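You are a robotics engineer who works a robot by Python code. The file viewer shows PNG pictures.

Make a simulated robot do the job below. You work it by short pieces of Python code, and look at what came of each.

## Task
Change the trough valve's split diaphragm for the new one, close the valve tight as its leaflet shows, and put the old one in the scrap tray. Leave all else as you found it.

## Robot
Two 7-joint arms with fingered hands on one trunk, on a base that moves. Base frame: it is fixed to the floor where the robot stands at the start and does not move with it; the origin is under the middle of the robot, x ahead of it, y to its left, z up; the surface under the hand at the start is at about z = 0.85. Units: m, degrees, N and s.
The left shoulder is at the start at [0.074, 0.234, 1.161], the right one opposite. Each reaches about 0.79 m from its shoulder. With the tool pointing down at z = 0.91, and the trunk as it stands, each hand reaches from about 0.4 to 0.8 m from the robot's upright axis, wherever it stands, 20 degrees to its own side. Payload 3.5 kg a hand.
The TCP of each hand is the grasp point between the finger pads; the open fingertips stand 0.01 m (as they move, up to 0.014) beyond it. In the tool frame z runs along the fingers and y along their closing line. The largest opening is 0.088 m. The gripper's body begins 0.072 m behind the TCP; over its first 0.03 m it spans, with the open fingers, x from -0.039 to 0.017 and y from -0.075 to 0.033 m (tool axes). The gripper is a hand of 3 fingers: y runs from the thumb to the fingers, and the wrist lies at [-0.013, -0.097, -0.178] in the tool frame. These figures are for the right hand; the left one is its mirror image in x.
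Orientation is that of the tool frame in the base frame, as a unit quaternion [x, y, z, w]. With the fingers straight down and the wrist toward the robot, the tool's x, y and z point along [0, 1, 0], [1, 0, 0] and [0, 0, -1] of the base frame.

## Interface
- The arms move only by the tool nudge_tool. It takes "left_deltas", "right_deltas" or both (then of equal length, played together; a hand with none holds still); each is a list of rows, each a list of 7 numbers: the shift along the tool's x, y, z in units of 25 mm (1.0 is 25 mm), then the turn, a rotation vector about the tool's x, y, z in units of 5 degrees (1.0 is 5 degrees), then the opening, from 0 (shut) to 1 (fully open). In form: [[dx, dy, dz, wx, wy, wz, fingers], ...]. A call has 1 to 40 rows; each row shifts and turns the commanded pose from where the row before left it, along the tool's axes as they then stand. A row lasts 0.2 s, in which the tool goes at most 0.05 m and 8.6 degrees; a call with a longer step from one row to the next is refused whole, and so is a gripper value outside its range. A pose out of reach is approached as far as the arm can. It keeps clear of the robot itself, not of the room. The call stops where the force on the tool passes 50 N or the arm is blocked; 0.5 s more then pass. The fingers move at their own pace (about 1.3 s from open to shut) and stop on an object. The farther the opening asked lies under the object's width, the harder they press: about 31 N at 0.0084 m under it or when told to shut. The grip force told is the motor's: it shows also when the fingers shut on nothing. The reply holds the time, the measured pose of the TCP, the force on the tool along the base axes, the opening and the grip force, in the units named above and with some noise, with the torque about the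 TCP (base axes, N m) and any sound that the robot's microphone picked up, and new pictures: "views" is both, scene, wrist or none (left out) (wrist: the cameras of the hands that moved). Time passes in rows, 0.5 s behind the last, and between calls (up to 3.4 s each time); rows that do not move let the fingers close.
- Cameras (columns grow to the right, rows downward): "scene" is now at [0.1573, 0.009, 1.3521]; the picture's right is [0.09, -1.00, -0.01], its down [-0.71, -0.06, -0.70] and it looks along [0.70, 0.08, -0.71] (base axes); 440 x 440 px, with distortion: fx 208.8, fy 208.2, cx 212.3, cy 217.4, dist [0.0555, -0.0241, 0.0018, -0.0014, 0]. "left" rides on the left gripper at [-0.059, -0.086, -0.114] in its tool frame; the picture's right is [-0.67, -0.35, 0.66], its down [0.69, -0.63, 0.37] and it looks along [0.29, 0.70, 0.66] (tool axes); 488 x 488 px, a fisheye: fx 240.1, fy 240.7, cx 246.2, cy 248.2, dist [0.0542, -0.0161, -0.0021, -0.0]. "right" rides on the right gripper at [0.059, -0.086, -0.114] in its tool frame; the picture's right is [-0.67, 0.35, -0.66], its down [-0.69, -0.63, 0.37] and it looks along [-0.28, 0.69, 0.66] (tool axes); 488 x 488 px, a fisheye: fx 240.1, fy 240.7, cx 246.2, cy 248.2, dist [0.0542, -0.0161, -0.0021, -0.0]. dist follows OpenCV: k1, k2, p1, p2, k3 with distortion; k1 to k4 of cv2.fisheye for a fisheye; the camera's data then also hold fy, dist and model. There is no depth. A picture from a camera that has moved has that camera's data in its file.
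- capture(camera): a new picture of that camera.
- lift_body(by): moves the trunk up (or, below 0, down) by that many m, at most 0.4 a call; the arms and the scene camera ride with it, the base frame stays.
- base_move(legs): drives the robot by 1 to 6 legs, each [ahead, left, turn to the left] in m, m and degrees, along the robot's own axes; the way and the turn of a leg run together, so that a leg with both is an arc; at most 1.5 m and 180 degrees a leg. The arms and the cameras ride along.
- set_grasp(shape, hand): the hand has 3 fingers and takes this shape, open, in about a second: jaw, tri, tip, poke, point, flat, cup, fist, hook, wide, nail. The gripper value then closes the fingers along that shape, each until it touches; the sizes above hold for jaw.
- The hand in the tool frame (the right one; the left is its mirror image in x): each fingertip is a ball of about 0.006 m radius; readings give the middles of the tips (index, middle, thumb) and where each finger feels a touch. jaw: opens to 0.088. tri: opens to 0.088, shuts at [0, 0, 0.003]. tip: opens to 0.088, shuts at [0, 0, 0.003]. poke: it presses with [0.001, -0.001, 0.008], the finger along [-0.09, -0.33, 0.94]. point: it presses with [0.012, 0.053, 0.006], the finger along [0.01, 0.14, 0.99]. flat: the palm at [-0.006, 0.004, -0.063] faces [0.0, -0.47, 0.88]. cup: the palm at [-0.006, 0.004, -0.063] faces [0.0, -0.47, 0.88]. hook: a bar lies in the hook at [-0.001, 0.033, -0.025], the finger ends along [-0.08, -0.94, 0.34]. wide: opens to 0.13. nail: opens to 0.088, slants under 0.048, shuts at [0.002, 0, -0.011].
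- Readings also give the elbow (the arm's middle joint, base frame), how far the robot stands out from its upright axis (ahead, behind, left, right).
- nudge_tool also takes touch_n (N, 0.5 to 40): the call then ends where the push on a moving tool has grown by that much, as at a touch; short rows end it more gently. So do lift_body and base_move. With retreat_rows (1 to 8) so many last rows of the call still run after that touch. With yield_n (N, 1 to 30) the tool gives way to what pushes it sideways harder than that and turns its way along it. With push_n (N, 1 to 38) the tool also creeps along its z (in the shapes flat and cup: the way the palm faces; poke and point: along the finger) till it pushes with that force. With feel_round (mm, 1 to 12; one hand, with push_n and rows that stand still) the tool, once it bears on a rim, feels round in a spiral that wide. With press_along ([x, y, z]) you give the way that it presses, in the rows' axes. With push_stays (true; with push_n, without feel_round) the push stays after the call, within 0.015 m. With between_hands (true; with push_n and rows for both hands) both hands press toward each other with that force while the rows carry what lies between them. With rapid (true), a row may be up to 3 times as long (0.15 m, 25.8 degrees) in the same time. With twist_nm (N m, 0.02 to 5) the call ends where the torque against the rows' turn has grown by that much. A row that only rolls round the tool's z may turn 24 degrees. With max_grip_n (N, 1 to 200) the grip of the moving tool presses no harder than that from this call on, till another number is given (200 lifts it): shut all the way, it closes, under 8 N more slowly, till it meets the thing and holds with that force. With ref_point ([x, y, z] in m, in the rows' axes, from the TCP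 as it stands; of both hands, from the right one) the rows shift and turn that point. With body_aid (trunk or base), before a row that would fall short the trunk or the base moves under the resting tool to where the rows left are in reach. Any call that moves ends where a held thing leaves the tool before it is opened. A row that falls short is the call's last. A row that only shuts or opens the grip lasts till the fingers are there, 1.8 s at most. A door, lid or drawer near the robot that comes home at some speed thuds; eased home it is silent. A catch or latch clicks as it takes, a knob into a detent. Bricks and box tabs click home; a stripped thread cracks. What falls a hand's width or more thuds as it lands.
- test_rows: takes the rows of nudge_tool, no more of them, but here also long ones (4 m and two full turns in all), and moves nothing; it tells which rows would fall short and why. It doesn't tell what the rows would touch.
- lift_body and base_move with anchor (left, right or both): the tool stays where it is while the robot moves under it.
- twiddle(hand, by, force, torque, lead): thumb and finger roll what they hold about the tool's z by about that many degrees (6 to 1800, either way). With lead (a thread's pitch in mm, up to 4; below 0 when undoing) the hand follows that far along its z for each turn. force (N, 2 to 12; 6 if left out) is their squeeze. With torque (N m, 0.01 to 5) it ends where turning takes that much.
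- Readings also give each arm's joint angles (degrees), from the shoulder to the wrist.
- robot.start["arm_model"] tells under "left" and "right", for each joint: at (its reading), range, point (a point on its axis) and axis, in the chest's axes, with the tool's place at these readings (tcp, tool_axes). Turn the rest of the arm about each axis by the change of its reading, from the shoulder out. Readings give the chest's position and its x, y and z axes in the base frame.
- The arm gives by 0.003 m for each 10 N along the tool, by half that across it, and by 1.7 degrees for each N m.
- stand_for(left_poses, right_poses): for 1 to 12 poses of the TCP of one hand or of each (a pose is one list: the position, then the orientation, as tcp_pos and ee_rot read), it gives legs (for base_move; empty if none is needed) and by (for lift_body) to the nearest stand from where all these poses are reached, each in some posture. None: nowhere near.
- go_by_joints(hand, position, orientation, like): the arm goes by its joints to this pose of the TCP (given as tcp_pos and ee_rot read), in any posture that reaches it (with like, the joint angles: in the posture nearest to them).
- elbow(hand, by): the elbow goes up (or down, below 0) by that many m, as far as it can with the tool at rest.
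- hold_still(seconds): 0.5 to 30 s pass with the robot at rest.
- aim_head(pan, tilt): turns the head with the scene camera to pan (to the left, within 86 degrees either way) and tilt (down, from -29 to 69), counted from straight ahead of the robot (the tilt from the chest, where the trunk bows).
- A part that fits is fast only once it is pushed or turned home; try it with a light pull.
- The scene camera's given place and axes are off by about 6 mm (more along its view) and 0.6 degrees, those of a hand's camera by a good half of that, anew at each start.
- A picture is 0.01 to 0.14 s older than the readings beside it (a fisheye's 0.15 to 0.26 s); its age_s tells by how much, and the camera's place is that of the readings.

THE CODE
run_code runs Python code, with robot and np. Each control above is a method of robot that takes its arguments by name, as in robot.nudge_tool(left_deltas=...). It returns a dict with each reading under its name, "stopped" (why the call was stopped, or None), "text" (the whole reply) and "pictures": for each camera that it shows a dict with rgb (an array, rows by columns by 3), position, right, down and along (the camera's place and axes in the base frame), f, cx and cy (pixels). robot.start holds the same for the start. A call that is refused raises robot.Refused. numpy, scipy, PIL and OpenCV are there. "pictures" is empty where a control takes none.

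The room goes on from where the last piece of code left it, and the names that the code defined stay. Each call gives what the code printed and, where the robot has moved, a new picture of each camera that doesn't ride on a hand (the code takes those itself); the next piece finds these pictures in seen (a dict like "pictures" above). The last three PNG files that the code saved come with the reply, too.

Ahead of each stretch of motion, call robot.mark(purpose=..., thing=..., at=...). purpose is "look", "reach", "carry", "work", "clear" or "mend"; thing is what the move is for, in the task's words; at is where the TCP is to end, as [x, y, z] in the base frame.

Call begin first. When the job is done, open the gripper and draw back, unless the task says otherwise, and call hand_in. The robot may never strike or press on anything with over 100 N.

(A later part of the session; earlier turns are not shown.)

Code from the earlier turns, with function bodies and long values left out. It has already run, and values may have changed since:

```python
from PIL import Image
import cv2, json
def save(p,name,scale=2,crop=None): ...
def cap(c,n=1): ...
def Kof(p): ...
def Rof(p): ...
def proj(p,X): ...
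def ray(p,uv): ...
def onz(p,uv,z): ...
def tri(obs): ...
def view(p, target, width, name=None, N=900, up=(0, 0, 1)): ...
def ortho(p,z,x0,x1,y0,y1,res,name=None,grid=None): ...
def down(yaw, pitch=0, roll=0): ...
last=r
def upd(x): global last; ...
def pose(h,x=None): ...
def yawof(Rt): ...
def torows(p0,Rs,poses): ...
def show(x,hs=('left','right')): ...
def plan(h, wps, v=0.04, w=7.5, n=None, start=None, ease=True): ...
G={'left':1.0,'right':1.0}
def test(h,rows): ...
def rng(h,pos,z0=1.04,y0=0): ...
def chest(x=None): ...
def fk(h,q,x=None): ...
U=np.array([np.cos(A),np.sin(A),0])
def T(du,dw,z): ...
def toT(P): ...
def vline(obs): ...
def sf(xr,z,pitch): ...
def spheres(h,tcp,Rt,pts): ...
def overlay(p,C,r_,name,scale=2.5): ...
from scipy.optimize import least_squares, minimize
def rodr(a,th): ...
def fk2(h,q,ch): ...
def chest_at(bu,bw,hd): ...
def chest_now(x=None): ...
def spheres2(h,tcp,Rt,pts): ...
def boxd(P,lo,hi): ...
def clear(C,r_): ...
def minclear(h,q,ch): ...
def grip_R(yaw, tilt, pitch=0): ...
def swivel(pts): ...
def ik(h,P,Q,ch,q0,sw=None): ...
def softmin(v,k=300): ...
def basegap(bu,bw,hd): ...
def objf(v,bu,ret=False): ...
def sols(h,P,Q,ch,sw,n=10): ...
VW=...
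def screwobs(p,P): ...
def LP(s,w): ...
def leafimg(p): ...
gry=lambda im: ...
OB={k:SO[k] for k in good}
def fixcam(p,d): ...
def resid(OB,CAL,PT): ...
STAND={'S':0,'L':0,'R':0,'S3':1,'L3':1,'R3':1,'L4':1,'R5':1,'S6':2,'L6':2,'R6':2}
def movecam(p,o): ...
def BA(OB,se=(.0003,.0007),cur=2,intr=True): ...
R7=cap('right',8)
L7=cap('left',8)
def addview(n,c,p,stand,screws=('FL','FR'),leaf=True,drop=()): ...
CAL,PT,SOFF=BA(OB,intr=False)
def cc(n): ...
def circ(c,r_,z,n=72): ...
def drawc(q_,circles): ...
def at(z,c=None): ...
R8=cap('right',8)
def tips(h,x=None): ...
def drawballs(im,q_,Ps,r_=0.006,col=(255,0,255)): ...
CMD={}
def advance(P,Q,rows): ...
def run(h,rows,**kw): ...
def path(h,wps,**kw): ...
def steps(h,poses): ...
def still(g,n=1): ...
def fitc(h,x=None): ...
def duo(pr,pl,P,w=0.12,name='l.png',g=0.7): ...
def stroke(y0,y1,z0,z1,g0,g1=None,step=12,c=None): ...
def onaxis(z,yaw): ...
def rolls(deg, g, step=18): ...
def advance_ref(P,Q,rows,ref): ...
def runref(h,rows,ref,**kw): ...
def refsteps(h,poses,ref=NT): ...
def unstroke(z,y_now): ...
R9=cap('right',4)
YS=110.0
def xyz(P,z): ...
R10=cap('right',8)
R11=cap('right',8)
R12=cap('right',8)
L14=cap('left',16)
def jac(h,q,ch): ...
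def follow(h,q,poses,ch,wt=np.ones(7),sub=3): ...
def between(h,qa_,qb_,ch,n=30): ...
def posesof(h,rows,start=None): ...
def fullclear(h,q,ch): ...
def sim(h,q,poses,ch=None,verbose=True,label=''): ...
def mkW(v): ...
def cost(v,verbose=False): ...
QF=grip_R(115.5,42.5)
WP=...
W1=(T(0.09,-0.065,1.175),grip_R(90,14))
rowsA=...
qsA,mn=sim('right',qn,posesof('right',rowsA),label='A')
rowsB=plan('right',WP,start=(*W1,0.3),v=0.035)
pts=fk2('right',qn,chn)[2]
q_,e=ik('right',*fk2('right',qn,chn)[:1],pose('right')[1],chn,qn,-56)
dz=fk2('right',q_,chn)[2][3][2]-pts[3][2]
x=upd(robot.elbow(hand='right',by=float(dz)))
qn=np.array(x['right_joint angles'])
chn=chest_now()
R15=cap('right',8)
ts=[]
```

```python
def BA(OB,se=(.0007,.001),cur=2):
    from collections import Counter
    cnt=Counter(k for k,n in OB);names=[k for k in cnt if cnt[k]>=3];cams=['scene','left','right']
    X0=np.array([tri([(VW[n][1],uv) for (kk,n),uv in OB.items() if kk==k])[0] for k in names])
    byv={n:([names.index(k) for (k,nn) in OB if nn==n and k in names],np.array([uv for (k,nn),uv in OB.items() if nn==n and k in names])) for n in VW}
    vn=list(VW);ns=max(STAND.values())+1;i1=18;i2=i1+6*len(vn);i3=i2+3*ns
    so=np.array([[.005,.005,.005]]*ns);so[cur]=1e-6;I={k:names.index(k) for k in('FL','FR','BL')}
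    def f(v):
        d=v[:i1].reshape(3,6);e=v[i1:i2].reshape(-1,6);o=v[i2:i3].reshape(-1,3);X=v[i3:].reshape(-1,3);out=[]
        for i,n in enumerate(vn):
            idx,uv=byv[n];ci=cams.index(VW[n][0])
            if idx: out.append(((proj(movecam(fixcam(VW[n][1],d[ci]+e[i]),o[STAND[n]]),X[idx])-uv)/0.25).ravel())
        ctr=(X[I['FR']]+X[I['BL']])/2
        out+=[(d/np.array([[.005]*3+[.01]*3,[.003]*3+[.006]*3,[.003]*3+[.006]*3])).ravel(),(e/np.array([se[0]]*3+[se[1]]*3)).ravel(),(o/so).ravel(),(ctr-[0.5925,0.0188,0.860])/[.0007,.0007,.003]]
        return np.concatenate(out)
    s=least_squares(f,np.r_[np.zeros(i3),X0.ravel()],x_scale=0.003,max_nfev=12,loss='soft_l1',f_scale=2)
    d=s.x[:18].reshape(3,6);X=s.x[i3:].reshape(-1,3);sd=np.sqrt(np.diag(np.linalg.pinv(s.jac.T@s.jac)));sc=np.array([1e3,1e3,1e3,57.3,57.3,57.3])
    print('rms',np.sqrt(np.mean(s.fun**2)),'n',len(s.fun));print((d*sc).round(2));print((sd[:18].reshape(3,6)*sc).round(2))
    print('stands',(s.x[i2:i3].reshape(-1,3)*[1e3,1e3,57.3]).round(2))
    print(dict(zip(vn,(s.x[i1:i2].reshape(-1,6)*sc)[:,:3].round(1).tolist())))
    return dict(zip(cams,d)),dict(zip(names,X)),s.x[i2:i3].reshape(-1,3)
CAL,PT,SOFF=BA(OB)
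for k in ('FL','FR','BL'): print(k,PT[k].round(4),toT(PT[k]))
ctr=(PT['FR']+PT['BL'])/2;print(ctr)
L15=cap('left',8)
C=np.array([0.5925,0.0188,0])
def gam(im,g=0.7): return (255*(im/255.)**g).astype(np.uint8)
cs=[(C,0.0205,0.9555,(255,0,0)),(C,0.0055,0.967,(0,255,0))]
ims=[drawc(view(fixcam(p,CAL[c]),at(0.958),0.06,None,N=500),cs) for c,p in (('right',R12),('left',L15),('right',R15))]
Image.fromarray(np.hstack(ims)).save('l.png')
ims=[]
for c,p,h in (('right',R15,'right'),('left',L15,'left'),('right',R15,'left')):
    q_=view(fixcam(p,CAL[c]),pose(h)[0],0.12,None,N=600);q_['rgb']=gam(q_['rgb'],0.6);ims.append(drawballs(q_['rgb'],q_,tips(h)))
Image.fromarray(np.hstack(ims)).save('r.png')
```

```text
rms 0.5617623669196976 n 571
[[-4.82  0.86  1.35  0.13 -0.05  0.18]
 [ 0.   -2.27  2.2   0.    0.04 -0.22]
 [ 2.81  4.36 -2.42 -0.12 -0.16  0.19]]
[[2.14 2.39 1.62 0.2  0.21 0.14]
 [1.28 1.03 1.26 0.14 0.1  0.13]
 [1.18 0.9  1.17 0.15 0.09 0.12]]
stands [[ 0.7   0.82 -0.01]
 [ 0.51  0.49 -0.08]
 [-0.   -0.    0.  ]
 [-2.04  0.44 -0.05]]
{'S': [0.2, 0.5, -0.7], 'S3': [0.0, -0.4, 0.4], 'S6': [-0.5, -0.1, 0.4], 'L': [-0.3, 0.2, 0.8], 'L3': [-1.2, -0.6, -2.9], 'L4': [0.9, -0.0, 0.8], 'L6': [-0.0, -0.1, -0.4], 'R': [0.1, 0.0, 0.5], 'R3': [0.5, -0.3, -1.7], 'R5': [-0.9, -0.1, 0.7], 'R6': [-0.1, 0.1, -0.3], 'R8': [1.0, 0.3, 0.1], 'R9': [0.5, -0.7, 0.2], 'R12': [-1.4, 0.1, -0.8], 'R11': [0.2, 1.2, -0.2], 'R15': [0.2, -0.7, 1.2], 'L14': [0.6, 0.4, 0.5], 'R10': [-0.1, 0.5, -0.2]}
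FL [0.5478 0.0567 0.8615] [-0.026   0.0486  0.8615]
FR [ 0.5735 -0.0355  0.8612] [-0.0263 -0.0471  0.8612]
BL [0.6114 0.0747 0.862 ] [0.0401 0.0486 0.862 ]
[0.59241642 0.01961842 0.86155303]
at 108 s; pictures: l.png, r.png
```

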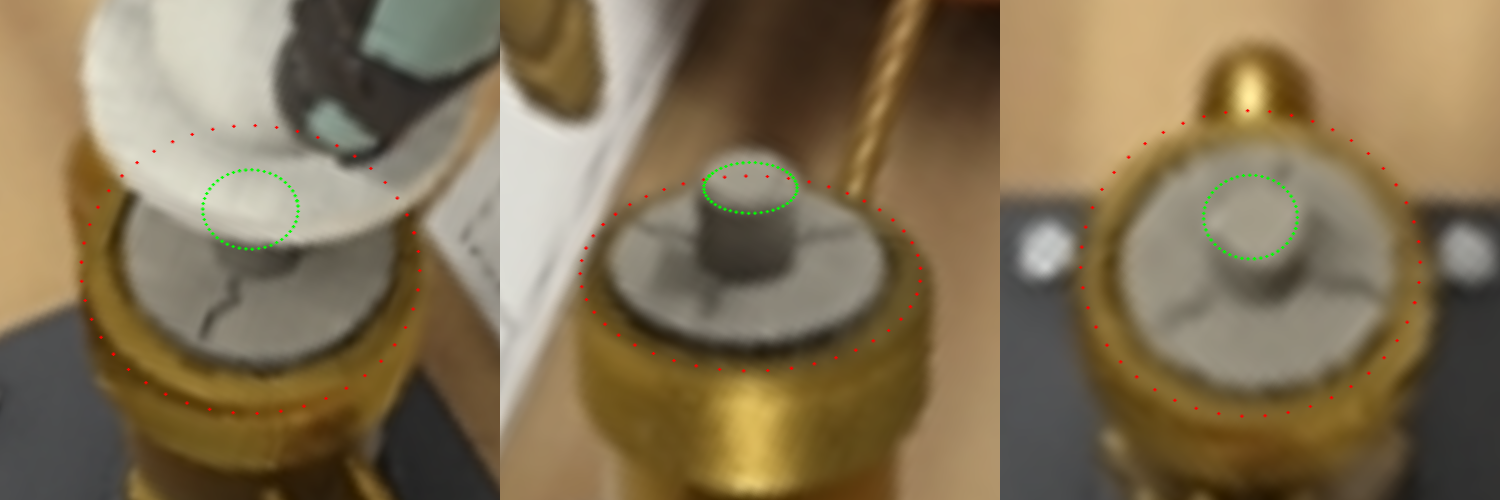

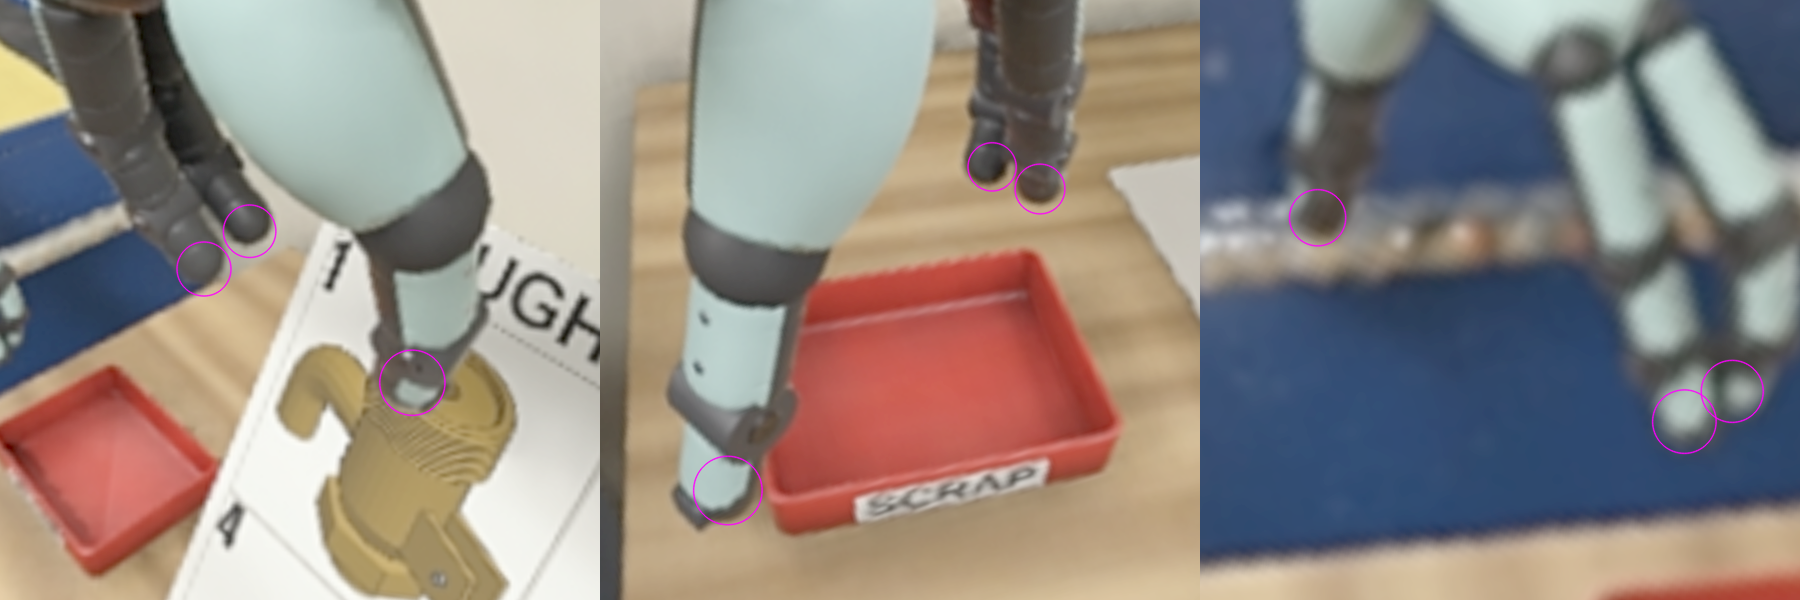

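```python
KO=np.array([0.5927,0.0192,0]);YL=-32.5
robot.mark(purpose='reach',thing='old split diaphragm',at=list(xyz(KO,0.9665)))
x=upd(robot.set_grasp(shape='tip',hand='left'));print(x['left_fingertips'],x['left_finger_gap'])
CMD['left']=pose('left');G['left']=1.0
P,Q=CMD['left']
rows=path('left',[(xyz(0.25*P+0.75*KO,1.012),down(YL),0.5),(xyz(KO,0.995),down(YL),0.34),(xyz(KO,0.978),down(YL),0.32)],v=0.03)+still(0.32)
test('left',rows)
x=run('left',rows);print(x['left_fingertips'])
R16=cap('right',8);L16=cap('left',8)
def duo2(pr,pl,P,w,cs=(),hs=(),name='l.png',N=700,extra=()):
    ims=[];qs=[]
    for c,p in (('right',pr),('left',pl))+tuple(extra):
        if p is None: continue
        q_=view(fixcam(p,CAL[c]),P,w,None,N=N);q_['rgb']=gam(q_['rgb']);im=drawc(q_,cs)
        for h in hs: drawballs(im,q_,tips(h))
        ims.append(im);qs.append(q_)
    Image.fromarray(np.hstack(ims)).save(name);return qs
duo2(R16,L16,at(0.965),0.08,[(C,0.021,0.9555,(255,0,0)),(KO,0.0058,0.968,(0,255,0))],('left',));
```

```text
[[-0.0005, 0.048, 0.0024], [0.0083, -0.0032, -0.0351], [-0.0006, -0.0499, 0.0016]] 0.0859
every row is in reach
left fingertips at the last pose, as now bent (base frame): [[0.633, -0.006, 0.975], [0.595, 0.028, 1.012], [0.551, 0.046, 0.976]]
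t 111.2 stopped None
left [0.5914 0.0196 0.9774] yaw -32.5 z [ 0.001 -0.002 -1.   ] F [-0.4, 0.7, 0.0] M [0.02, 0.02, 0.01] gap 0.0257 grip 0.1
   j [72.7, 34.9, -45.2, 94.7, 104.8, -87.3, 14.8] elbow [0.2519, 0.1531, 1.0686]
    ["left joints allow a turn about the tool's z of: [80.0, -140.0]"]
    cmd-meas mm [ 1.3 -0.4  0.6] deg [0.1 0.1 0. ]
[[0.0003, 0.0166, 0.003], [0.0075, -0.0026, -0.0403], [0.0002, -0.0189, 0.0023]]
at 111 s; pictures: scene, l.png
```

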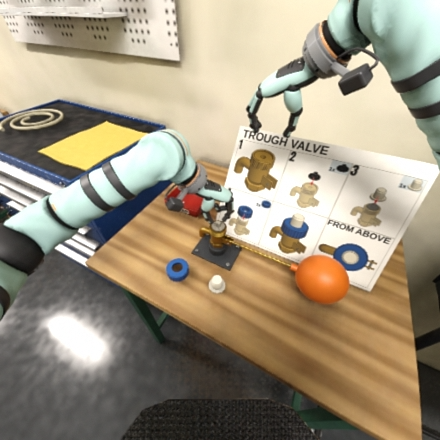

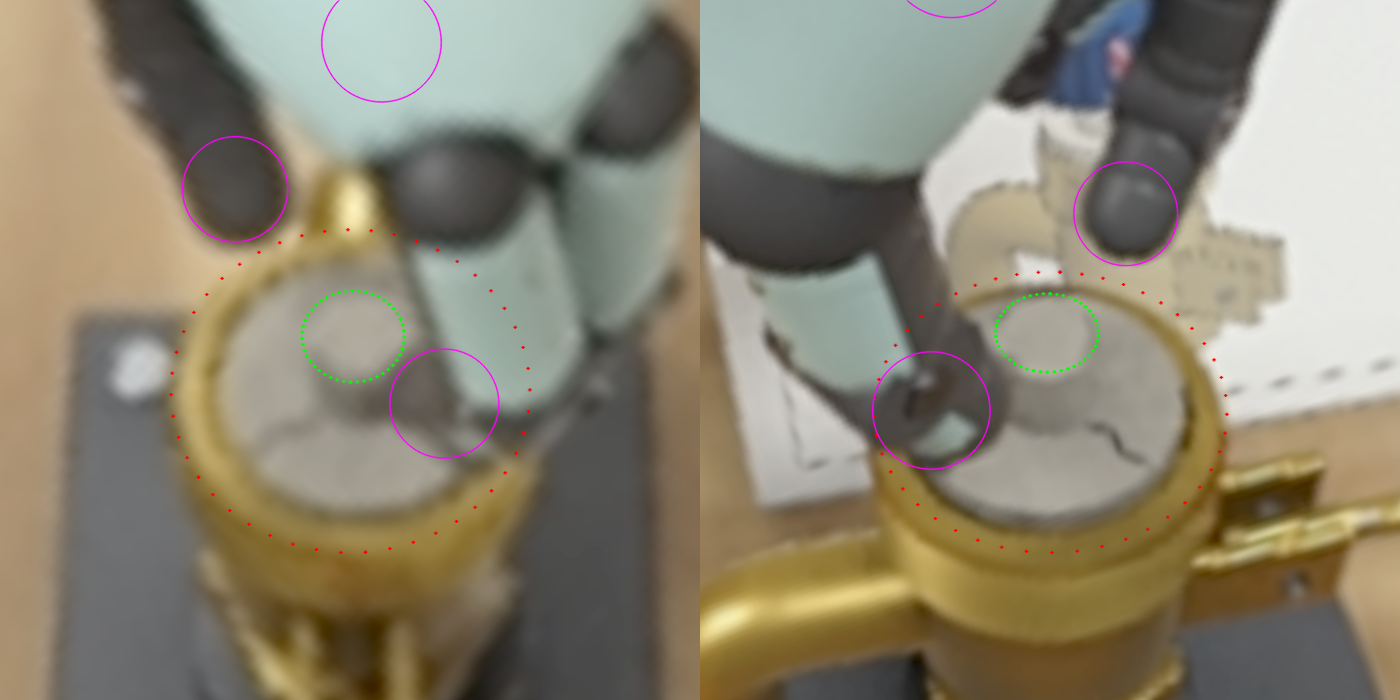

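```python
P,Q=CMD['left'];P1=P+[0.0009,-0.0004,0]
x=run('left',steps('left',[(xyz(P1,z),Q,0.32) for z in (0.974,0.970,0.9675,0.9668)]),touch_n=4)
x=run('left',still(0.0)+still(0.0,2),max_grip_n=7);print(x['left_fingertips'])
L17=cap('left',8)
if x.get('left_touch') and len(x['left_touch'])>=2:
    robot.mark(purpose='carry',thing='old split diaphragm',at=list(xyz(P1,0.99)))
    P,Q=CMD['left']
    x=run('left',steps('left',[(xyz(P,z),Q,0.0) for z in (0.969,0.973,0.978,0.983,0.988)])+still(0,1),touch_n=6)
R18=cap('right',8);L18=cap('left',8)
duo2(R18,L18,at(0.968),0.08,extra=(('left',L17),),N=600);
```

```text
t 112.2 stopped None
left [0.5941 0.0184 0.9662] yaw -32.5 z [ 0.001 -0.002 -1.   ] F [0.2, 0.2, -0.3] M [0.01, -0.03, -0.01] gap 0.0288 grip 0.1
   j [71.6, 34.1, -45.6, 93.9, 103.4, -86.4, 13.7] elbow [0.2513, 0.149, 1.0639]
    ["left joints allow a turn about the tool's z of: [80.0, -140.0]"]
    cmd-meas mm [-0.5  0.4  0.6] deg [0.1 0.1 0. ]
t 114.3 stopped None
left [0.5942 0.0184 0.9664] yaw -32.5 z [ 0.001 -0.002 -1.   ] F [-1.1, -0.2, 0.5] M [-0.02, -0.02, 0.02] gap 0.0076 grip 7.1
   j [71.6, 34.1, -45.6, 93.9, 103.4, -86.4, 13.7] elbow [0.2513, 0.149, 1.0639]
    ['left_mean force: [-0.09, -0.14, 0.11]', 'left_touch: [[-0.001, 0.0049, 0.0025], -, [0.0, -0.0058, 0.0029]]', 'right_mean force: [0.09, 0.01, -0.02]', "left joints allow a turn about the tool's z of: [80.0, -140.0]"]
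    cmd-meas mm [-0.6  0.4  0.4] deg [0.1 0.1 0. ]
[[-0.0004, 0.0084, 0.0027], [0.0082, -0.0027, -0.0462], [0.0005, -0.0108, 0.0021]]
t 115.7 stopped None
left [0.5935 0.0205 0.9875] yaw -32.5 z [ 0.001 -0.002 -1.   ] F [-0.1, 0.4, 0.4] M [-0.01, -0.01, -0.03] gap 0.0076 grip 6.5
   j [74.2, 35.0, -45.2, 94.0, 106.1, -87.9, 15.2] elbow [0.2528, 0.1566, 1.0771]
    ['left_touch: [[-0.0008, 0.0049, 0.0033], -, [0.0005, -0.0061, 0.0022]]', "left joints allow a turn about the tool's z of: [80.0, -140.0]"]
    cmd-meas mm [ 0.1 -1.7  0.5] deg [0.1 0.1 0. ]
at 116 s; pictures: scene, l.png
```

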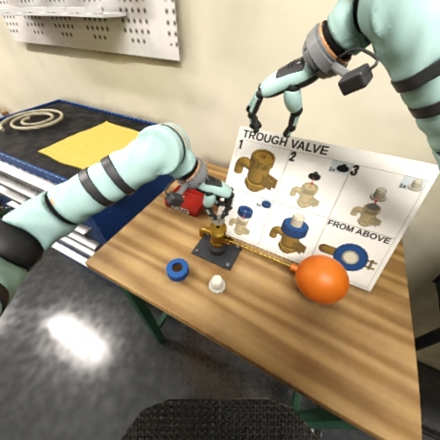

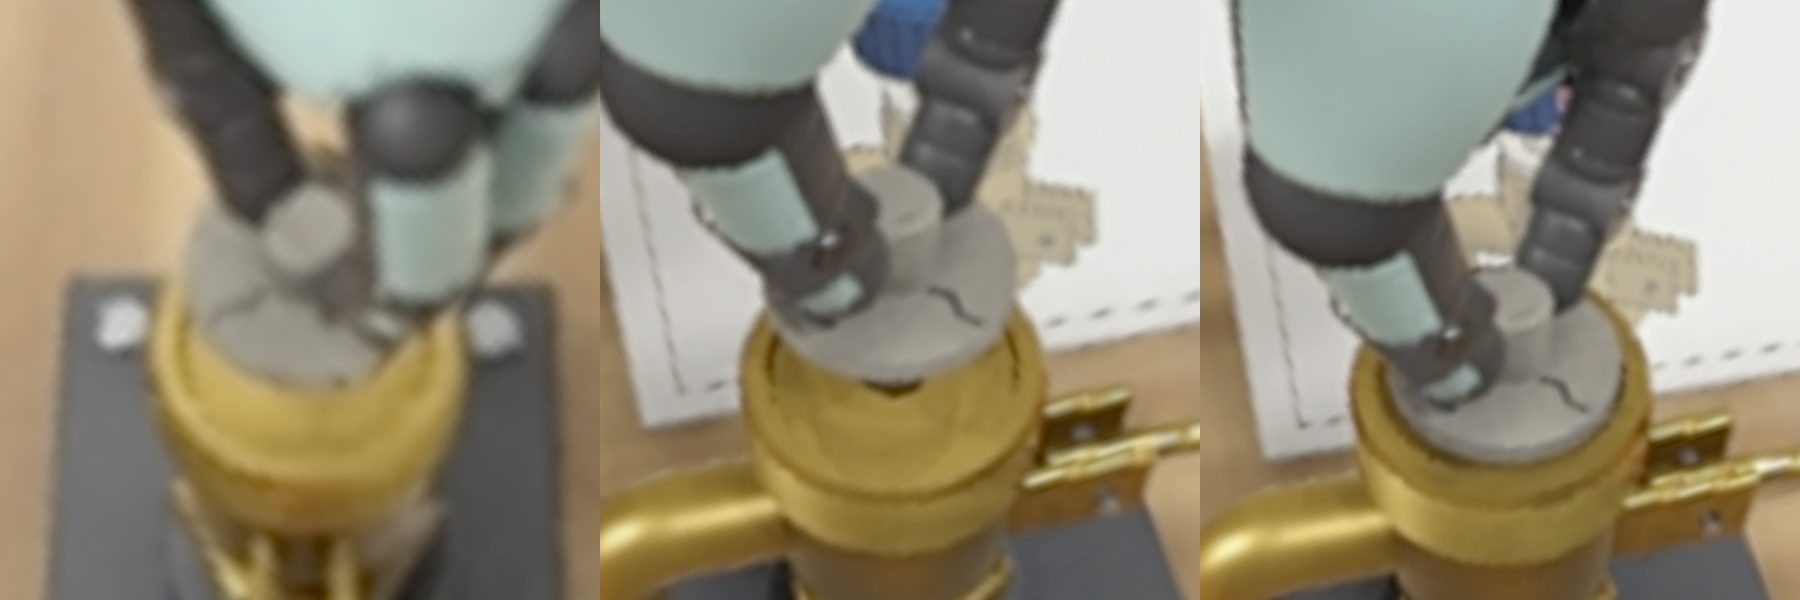

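```python
Lc=fixcam(L7,CAL['left']);Rc_=fixcam(R7,CAL['right'])
for a,b in [((253.5,250),(188.5,199)),((314,246.5),(140,221.5)),((305,355),(108.5,154))]:
    P_,e=tri([(Lc,a),(Rc_,b)]);print(toT(P_),e)
Image.fromarray(np.hstack([ortho(p,0.875,0.55,0.8,0.1,0.36,0.0004,None,0.05) for p in (Lc,Rc_)])).save('l.png')
for du,dw,z,yw in [(0.13,0.18,0.94,-50),(0.12,0.18,0.95,-45)]:
    rows=path('left',[(T(0.06,0.09,1.0),down((YL+yw)/2),0),(T(du,dw,z),down(yw),0)],v=0.03)
    test('left',rows+torows(T(du,dw,z),down(yw),[(T(du,dw,0.87),down(yw),0)]));sim('left',last['left_joint angles'],posesof('left',rows))
```

```text
[0.1791 0.1171 0.888 ] [0.0002, 0.0002]
[0.09   0.1149 0.871 ] [0.0048, 0.0048]
[0.0859 0.2414 0.8773] [0.0002, 0.0002]
left hand would fall short: row 8, 9, 10, 11 (row 8: the arm is stretched; short by 0.03 m and 2.0 degrees; the last pose is in reach with the trunk moved by -0.15 m; with body_aid the robot looks for a place from which the rows are in reach)
left fingertips at the last pose, as now bent (base frame): [[0.668, 0.218, 0.867], [0.667, 0.233, 0.919], [0.655, 0.234, 0.868]]
 {'leaf': (0.061, 5), 'wedge': (0.076, 2), 'wall': (0.28, 6), 'post': (0.456, 9), 'coat': (0.343, 9), 'table': (0.109, 7), 'ball': (0.197, 0)} lim -1824 sw -159 [1994.   10.  146.  867. 1785. -565. -792.] min|q6| 88
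left hand would fall short: row 7, 8, 9, 10 (row 7: the arm is stretched; short by 0.007 m and 0.0 degrees; the last pose is in reach with the trunk moved by -0.2 m; with body_aid the robot looks for a place from which the rows are in reach)
left fingertips at the last pose, as now bent (base frame): [[0.658, 0.216, 0.867], [0.657, 0.23, 0.919], [0.645, 0.231, 0.868]]
 {'leaf': (0.062, 4), 'wedge': (0.073, 2), 'wall': (0.277, 6), 'post': (0.498, 0), 'coat': (0.549, 0), 'table': (0.111, 8), 'ball': (0.197, 0)} lim -10 sw -155 [101.  17.  -8.  -8.  87. -98. -61.] min|q6| 88
at 116 s; pictures: scene, l.png
```

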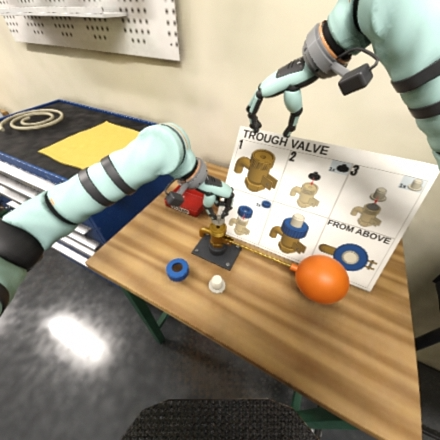

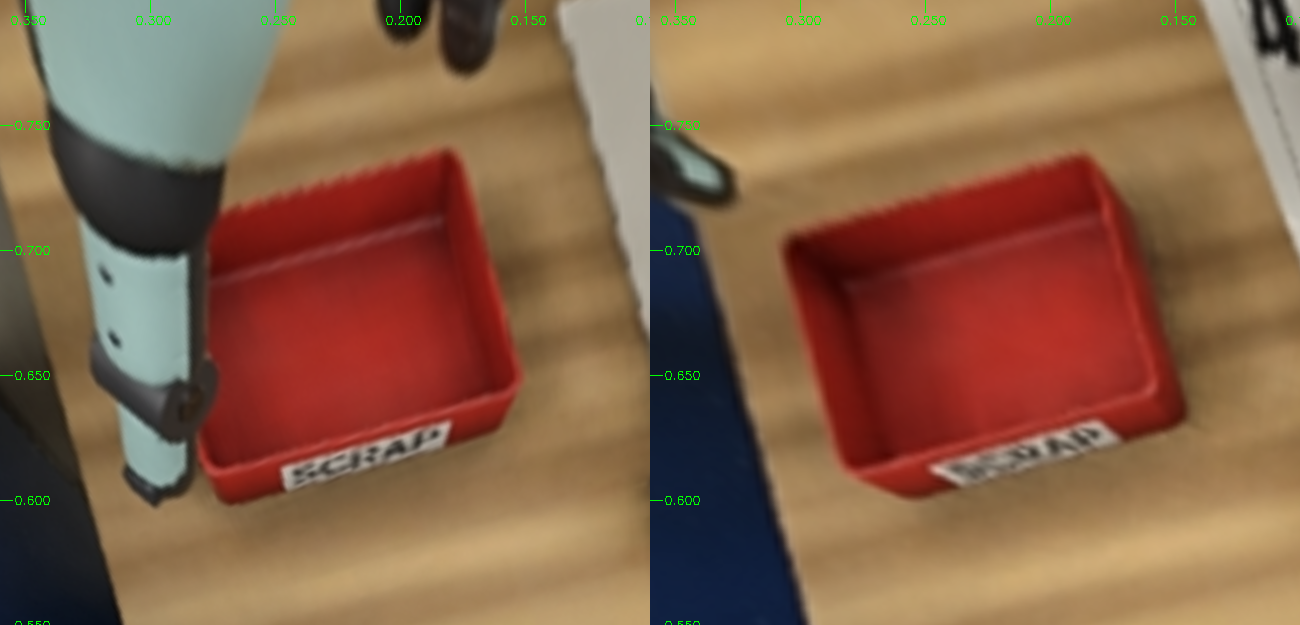

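```python
TRAY=np.array([0.674,0.231,0])
PLW=T(0.065,0.17,0.985)
rows=path('left',[(T(0.02,0.05,1.0),down(YL),0),(PLW,down(YL),0)],v=0.03)+still(0)
test('left',rows);sim('left',last['left_joint angles'],posesof('left',rows))
robot.mark(purpose='carry',thing='old split diaphragm',at=list(PLW))
x=run('left',rows)
R19=cap('right',8);L19=cap('left',8)
duo2(R19,L19,at(0.955),0.07,[(C,0.021,0.9555,(255,0,0)),(C,0.0175,0.9555,(0,255,0))]);
save(L19,'r.png')
```

```text
every row is in reach
left fingertips at the last pose, as now bent (base frame): [[0.609, 0.193, 0.982], [0.605, 0.206, 1.034], [0.593, 0.204, 0.983]]
 {'leaf': (0.086, 3), 'wedge': (0.088, 3), 'wall': (0.305, 8), 'post': (0.499, 0), 'coat': (0.549, 0), 'table': (0.142, 8), 'ball': (0.197, 0)} lim 46 sw 57 [ 79.  34. -37.  54. 118. -97. -19.] min|q6| 88
t 117.8 stopped None
left [0.6029 0.1989 0.9855] yaw -32.6 z [-0.001 -0.003 -1.   ] F [0.1, -0.7, 0.0] M [0.05, -0.01, 0.03] gap 0.0075 grip 6.6
   j [78.8, 34.8, -37.6, 55.2, 118.5, -96.5, -18.2] elbow [0.264, 0.1551, 1.1001]
    ['left_touch: [[-0.001, 0.0044, 0.0027], -, [0.0003, -0.0058, 0.0031]]', "left joints allow a turn about the tool's z of: [20.0, -160.0]"]
    cmd-meas mm [-0.6 -0.6 -0.5] deg [ 0.2 -0.   0.1]
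at 118 s; pictures: scene, l.png, r.png
```

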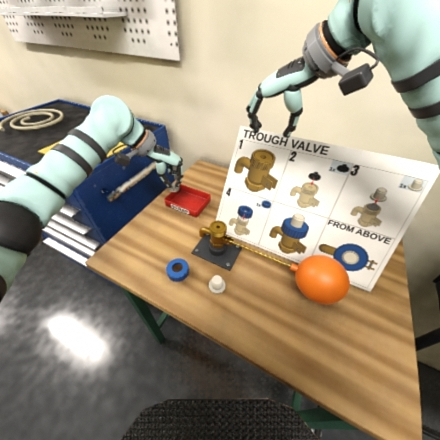

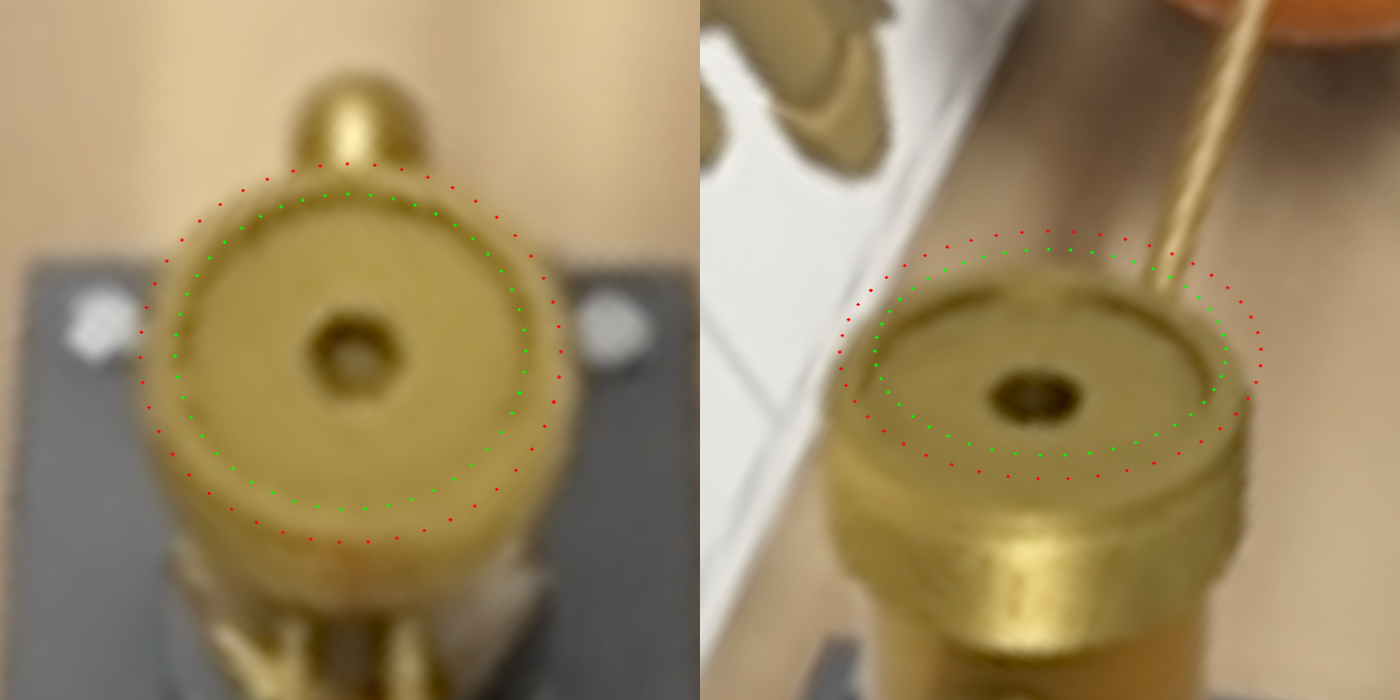

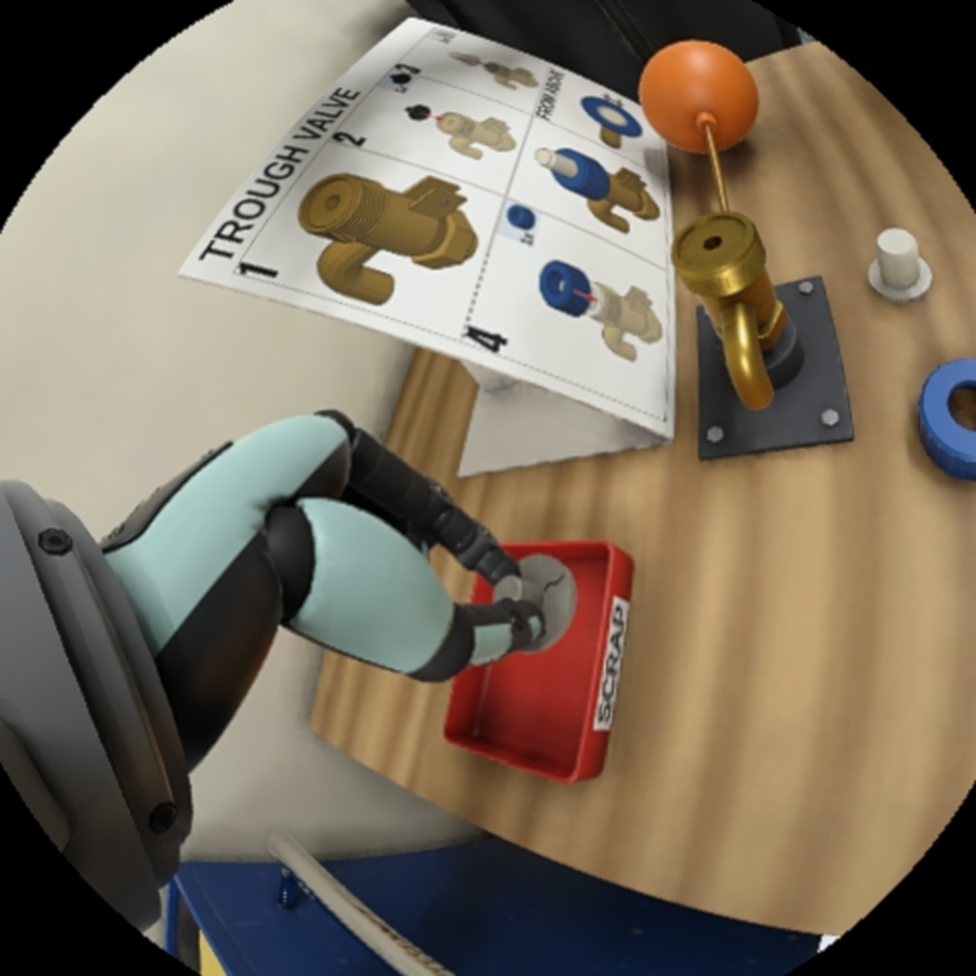

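```python
robot.mark(purpose='reach',thing='new diaphragm',at=list(T(0.355,-0.317,0.866)))
x=upd(robot.set_grasp(shape='tip',hand='right'));G['right']=1.0;print(x['right_fingertips'])
chn=chest_now();qn=np.array(x['right_joint angles'])
WP1=[(T(0.21,-0.17,1.185),grip_R(106,24),0.45),(T(0.305,-0.24,1.14),grip_R(113,38),0.36)]
rows=path('right',WP1,v=0.03)+still(0.36)
qs,mn=sim('right',qn,posesof('right',rows),label='B1')
rows2=plan('right',WP[2:],start=(*WP1[-1][:2],0.36),v=0.03);sim('right',qs[-1],posesof('right',rows2,WP1[-1][:2]),label='B2')
test('right',rows+rows2)
if min(v[0] for k,v in mn.items())>0.015:
    x=run('right',rows)
    qn=np.array(x['right_joint angles']);chn=chest_now();print('sw',swivel(fk2('right',qn,chn)[2]),{k:round(v,3) for k,v in fullclear('right',qn,chn).items()})
    R20=cap('right',8);save(R20,'r.png');S20=cap('scene',8);save(S20,'s.png',2.5)
```

```text
[[0.0004, 0.0466, 0.003], [-0.008, -0.0036, -0.0348], [0.0006, -0.0486, 0.0008]]
B1 {'leaf': (0.047, 7), 'wedge': (0.085, 11), 'wall': (0.084, 12), 'post': (0.041, 11), 'coat': (0.086, 11), 'table': (0.211, 11), 'ball': (0.178, 11)} lim 43 sw -29 [  72.   50.    1.   60.  112. -113.  -51.] min|q6| 113
B2 {'leaf': (0.025, 11), 'wedge': (0.04, 11), 'wall': (0.032, 6), 'post': (0.023, 6), 'coat': (0.069, 6), 'table': (0.016, 11), 'ball': (0.128, 11)} lim 24 sw -21 [  58.   42.   13.   26.  100.  -90. -111.] min|q6| 90
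every row is in reach
right fingertips at the last pose, as now bent (base frame): [[0.985, -0.152, 0.866], [1.001, -0.205, 0.903], [1.048, -0.226, 0.868]]
t 122.4 stopped None
right [ 0.9447 -0.1287  1.143 ] yaw 128.9 z [ 0.48   0.384 -0.789] F [-0.4, -0.5, -0.6] M [0.0, 0.01, -0.02] gap 0.0298 grip 0.0
   j [72.6, 51.0, 0.7, 61.4, 112.5, -113.4, -50.0] elbow [0.7385, -0.4037, 1.1197]
    ['left_touch: [[-0.0003, 0.0051, 0.0037], -, [0.0001, -0.0055, 0.0035]]', "right joints allow a turn about the tool's z of: [230.0, -170.0]"]
    cmd-meas mm [ 0.1 -2.2 -3. ] deg [ 0.2  0.  -0.1]
sw -28.923800251690924 {'leaf': 0.061, 'wedge': 0.089, 'wall': 0.087, 'post': 0.039, 'coat': 0.085, 'table': 0.212, 'ball': 0.179}
at 122 s; pictures: scene, r.png, s.png
```

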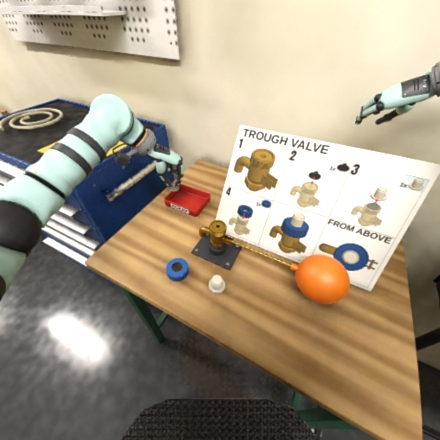

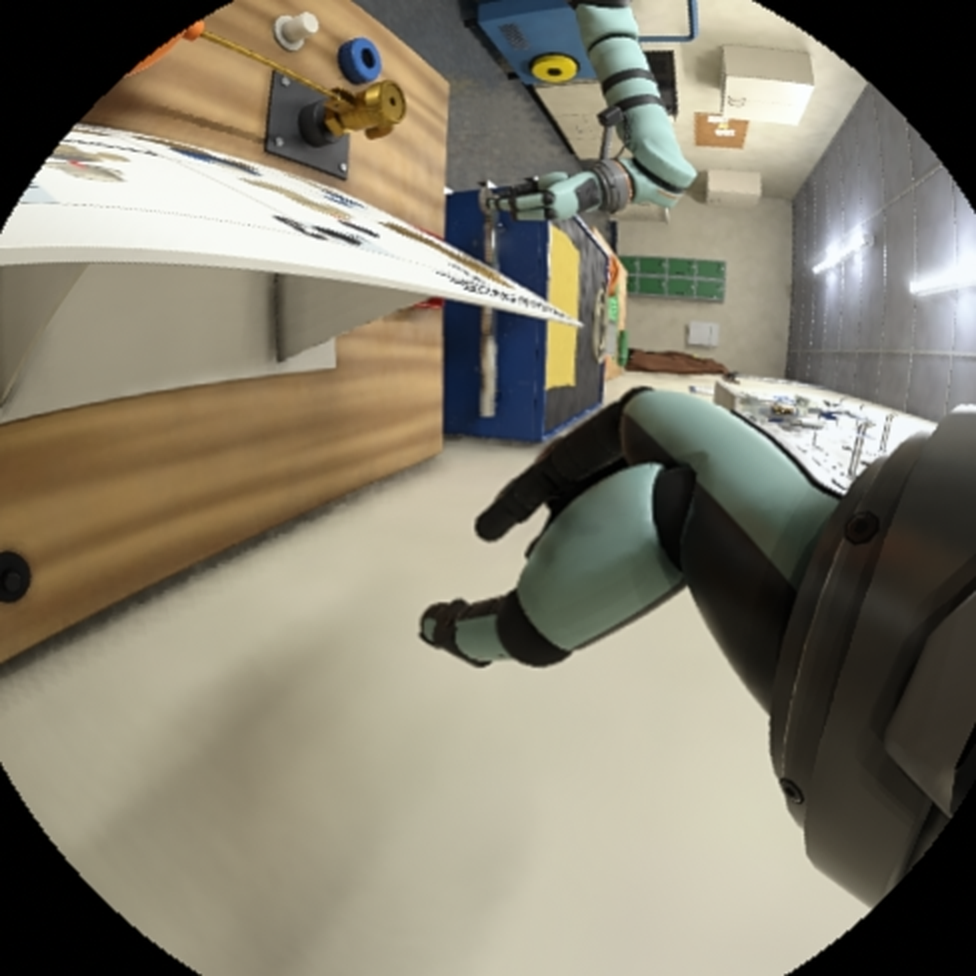

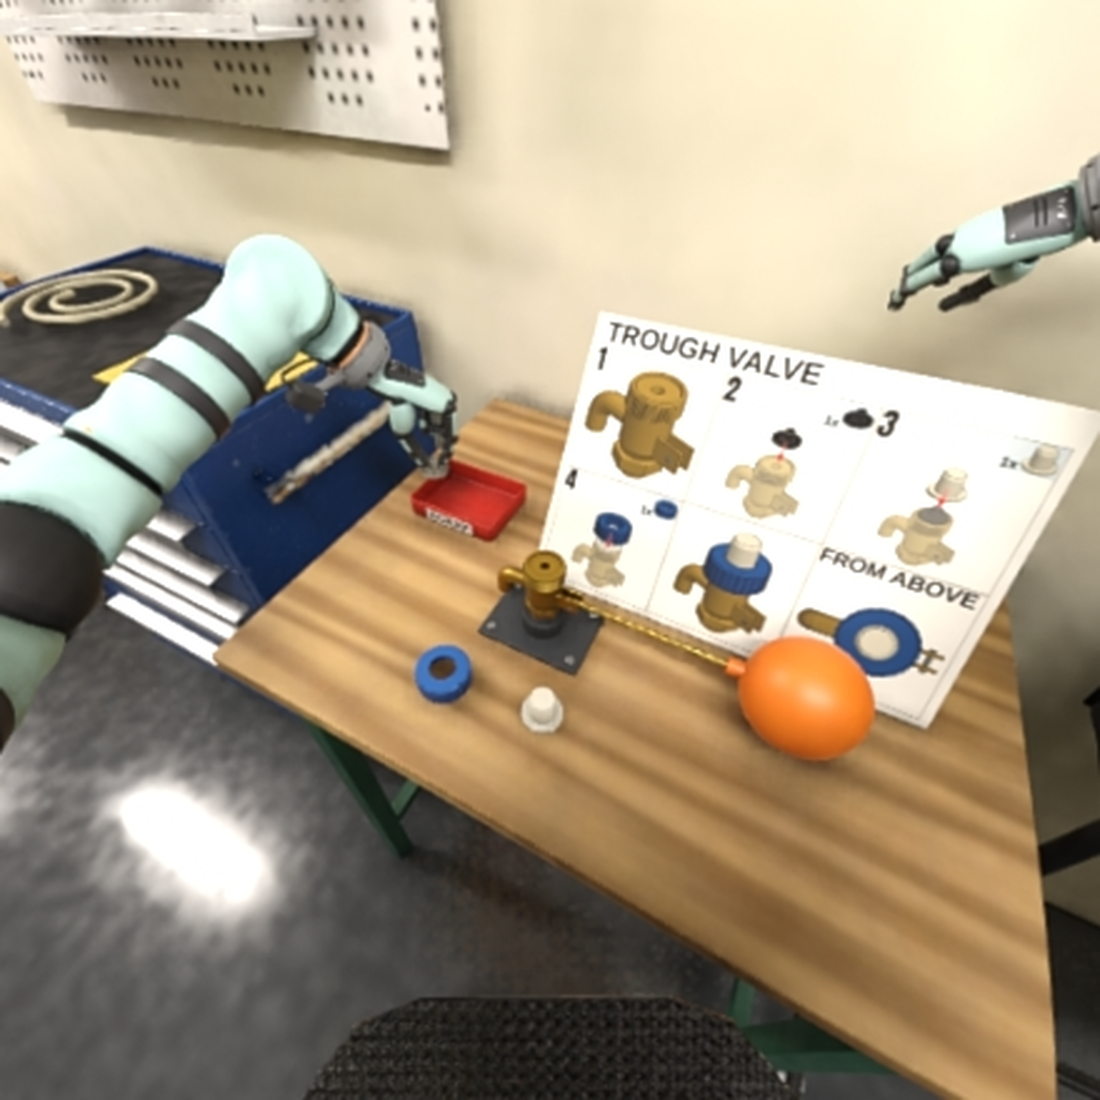

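```python
Rc_=fixcam(R20,CAL['right'])
Dn=onz(Rc_,(4.5,288),0.8535);print(Dn,toT(Dn))
P_,e=tri([(Rc_,(4.5,288)),(cc('L4'),(202,166))]);print(toT(P_),e)
ortho(Rc_,0.853,Dn[0]-0.15,Dn[0]+0.08,Dn[1]-0.06,Dn[1]+0.17,0.0004,'l.png',0.05)
Dn=xyz(Dn,0)
QF=grip_R(115.5,42.5)
WP2=[(T(0.345,-0.30,1.03),QF,0.36),(xyz(Dn,0.925)-0.002*U,QF,0.36)]
rows=path('right',WP2,v=0.022)+still(0.36)
qs,mn=sim('right',qn,posesof('right',rows),label='B2')
rows2=plan('right',[(xyz(Dn,0.864),QF,0.36)],start=(*WP2[-1][:2],0.36),v=0.01);sim('right',qs[-1],posesof('right',rows2,WP2[-1][:2]),label='B3')
test('right',rows+rows2)
```

```text
[ 1.00844447 -0.1847955   0.8535    ] [ 0.3515 -0.3092  0.8535]
[ 0.3517 -0.3093  0.8568] [0.0012, 0.0012]
B2 {'leaf': (0.022, 7), 'wedge': (0.029, 7), 'wall': (0.039, 13), 'post': (0.022, 7), 'coat': (0.065, 8), 'table': (0.075, 13), 'ball': (0.134, 13)} lim 41 sw -23 [ 55.  44.  13.  43. 103. -97. -95.] min|q6| 97
B3 {'leaf': (0.021, 7), 'wedge': (0.033, 0), 'wall': (0.037, 7), 'post': (0.027, 0), 'coat': (0.071, 0), 'table': (0.014, 7), 'ball': (0.121, 7)} lim 30 sw -22 [  56.   41.   13.   32.  100.  -90. -108.] min|q6| 90
every row is in reach
right fingertips at the last pose, as now bent (base frame): [[0.996, -0.164, 0.864], [0.995, -0.198, 0.901], [1.025, -0.198, 0.864]]
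at 122 s; pictures: scene, l.png
```

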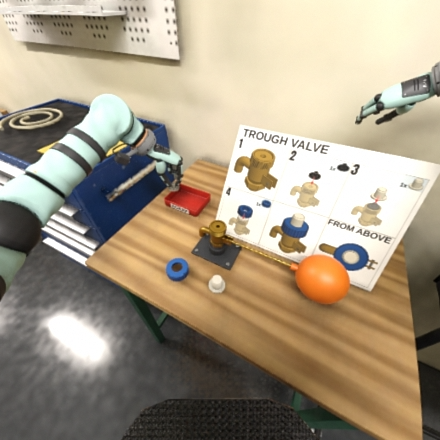

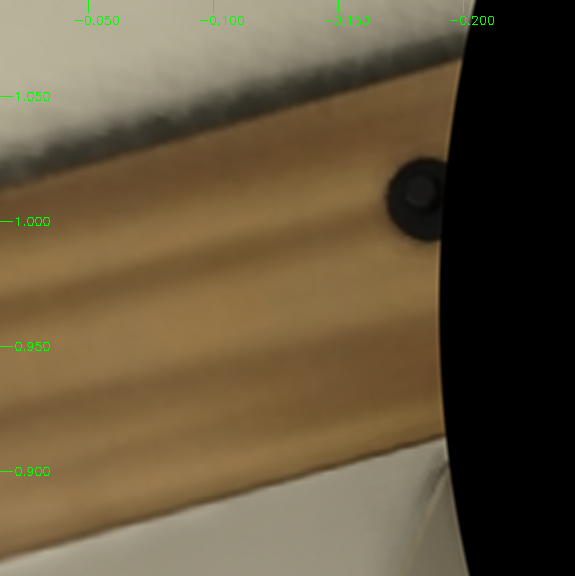

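```python
Dn=np.array([1.0088,-0.186,0]);QF=grip_R(117,42)
WP2=[(T(0.345,-0.302,1.03),QF,0.36),(xyz(Dn,0.90),QF,0.36)]
rows=path('right',WP2,v=0.02)+still(0.36)
qs,mn=sim('right',qn,posesof('right',rows),label='B2')
x=run('right',rows)
qn=np.array(x['right_joint angles']);chn=chest_now();print('sw',swivel(fk2('right',qn,chn)[2]),{k:round(v,3) for k,v in fullclear('right',qn,chn).items()})
R21=cap('right',12);save(R21,'r.png');print(x['right_fingertips'])
q_=view(fixcam(R21,CAL['right']),xyz(Dn,0.87),0.1,None,N=900);q_['rgb']=gam(q_['rgb'],0.55)
Image.fromarray(drawballs(drawc(q_,[(Dn,0.0165,0.854,(255,0,0)),(Dn,0.0058,0.8655,(0,255,0))]),q_,tips('right'))).save('l.png')
```

```text
B2 {'leaf': (0.024, 8), 'wedge': (0.03, 8), 'wall': (0.037, 15), 'post': (0.024, 7), 'coat': (0.068, 7), 'table': (0.051, 15), 'ball': (0.131, 14)} lim 33 sw -23 [  57.   43.   12.   35.  102.  -96. -102.] min|q6| 96
t 125.9 stopped None
right [ 1.0105 -0.1832  0.9017] yaw 133.1 z [ 0.488  0.458 -0.743] F [0.2, -0.4, 0.1] M [-0.02, 0.02, 0.01] gap 0.0298 grip 0.1
   j [57.4, 43.7, 12.0, 35.1, 103.1, -96.2, -101.7] elbow [0.717, -0.4142, 1.0391]
    ['left_touch: [[-0.0011, 0.0057, 0.0031], -, [-0.0007, -0.0064, 0.0028]]', "right joints allow a turn about the tool's z of: [270.0, -20.0]"]
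    cmd-meas mm [-1.7 -2.8 -1.7] deg [-0.  -0.  -0.3]
sw -22.8154187958433 {'leaf': 0.025, 'wedge': 0.036, 'wall': 0.037, 'post': 0.033, 'coat': 0.078, 'table': 0.055, 'ball': 0.133}
[[-0.0006, 0.0224, 0.0042], [-0.008, -0.0033, -0.0393], [0.0004, -0.0219, 0.0025]]
at 126 s; pictures: scene, r.png, l.png
```

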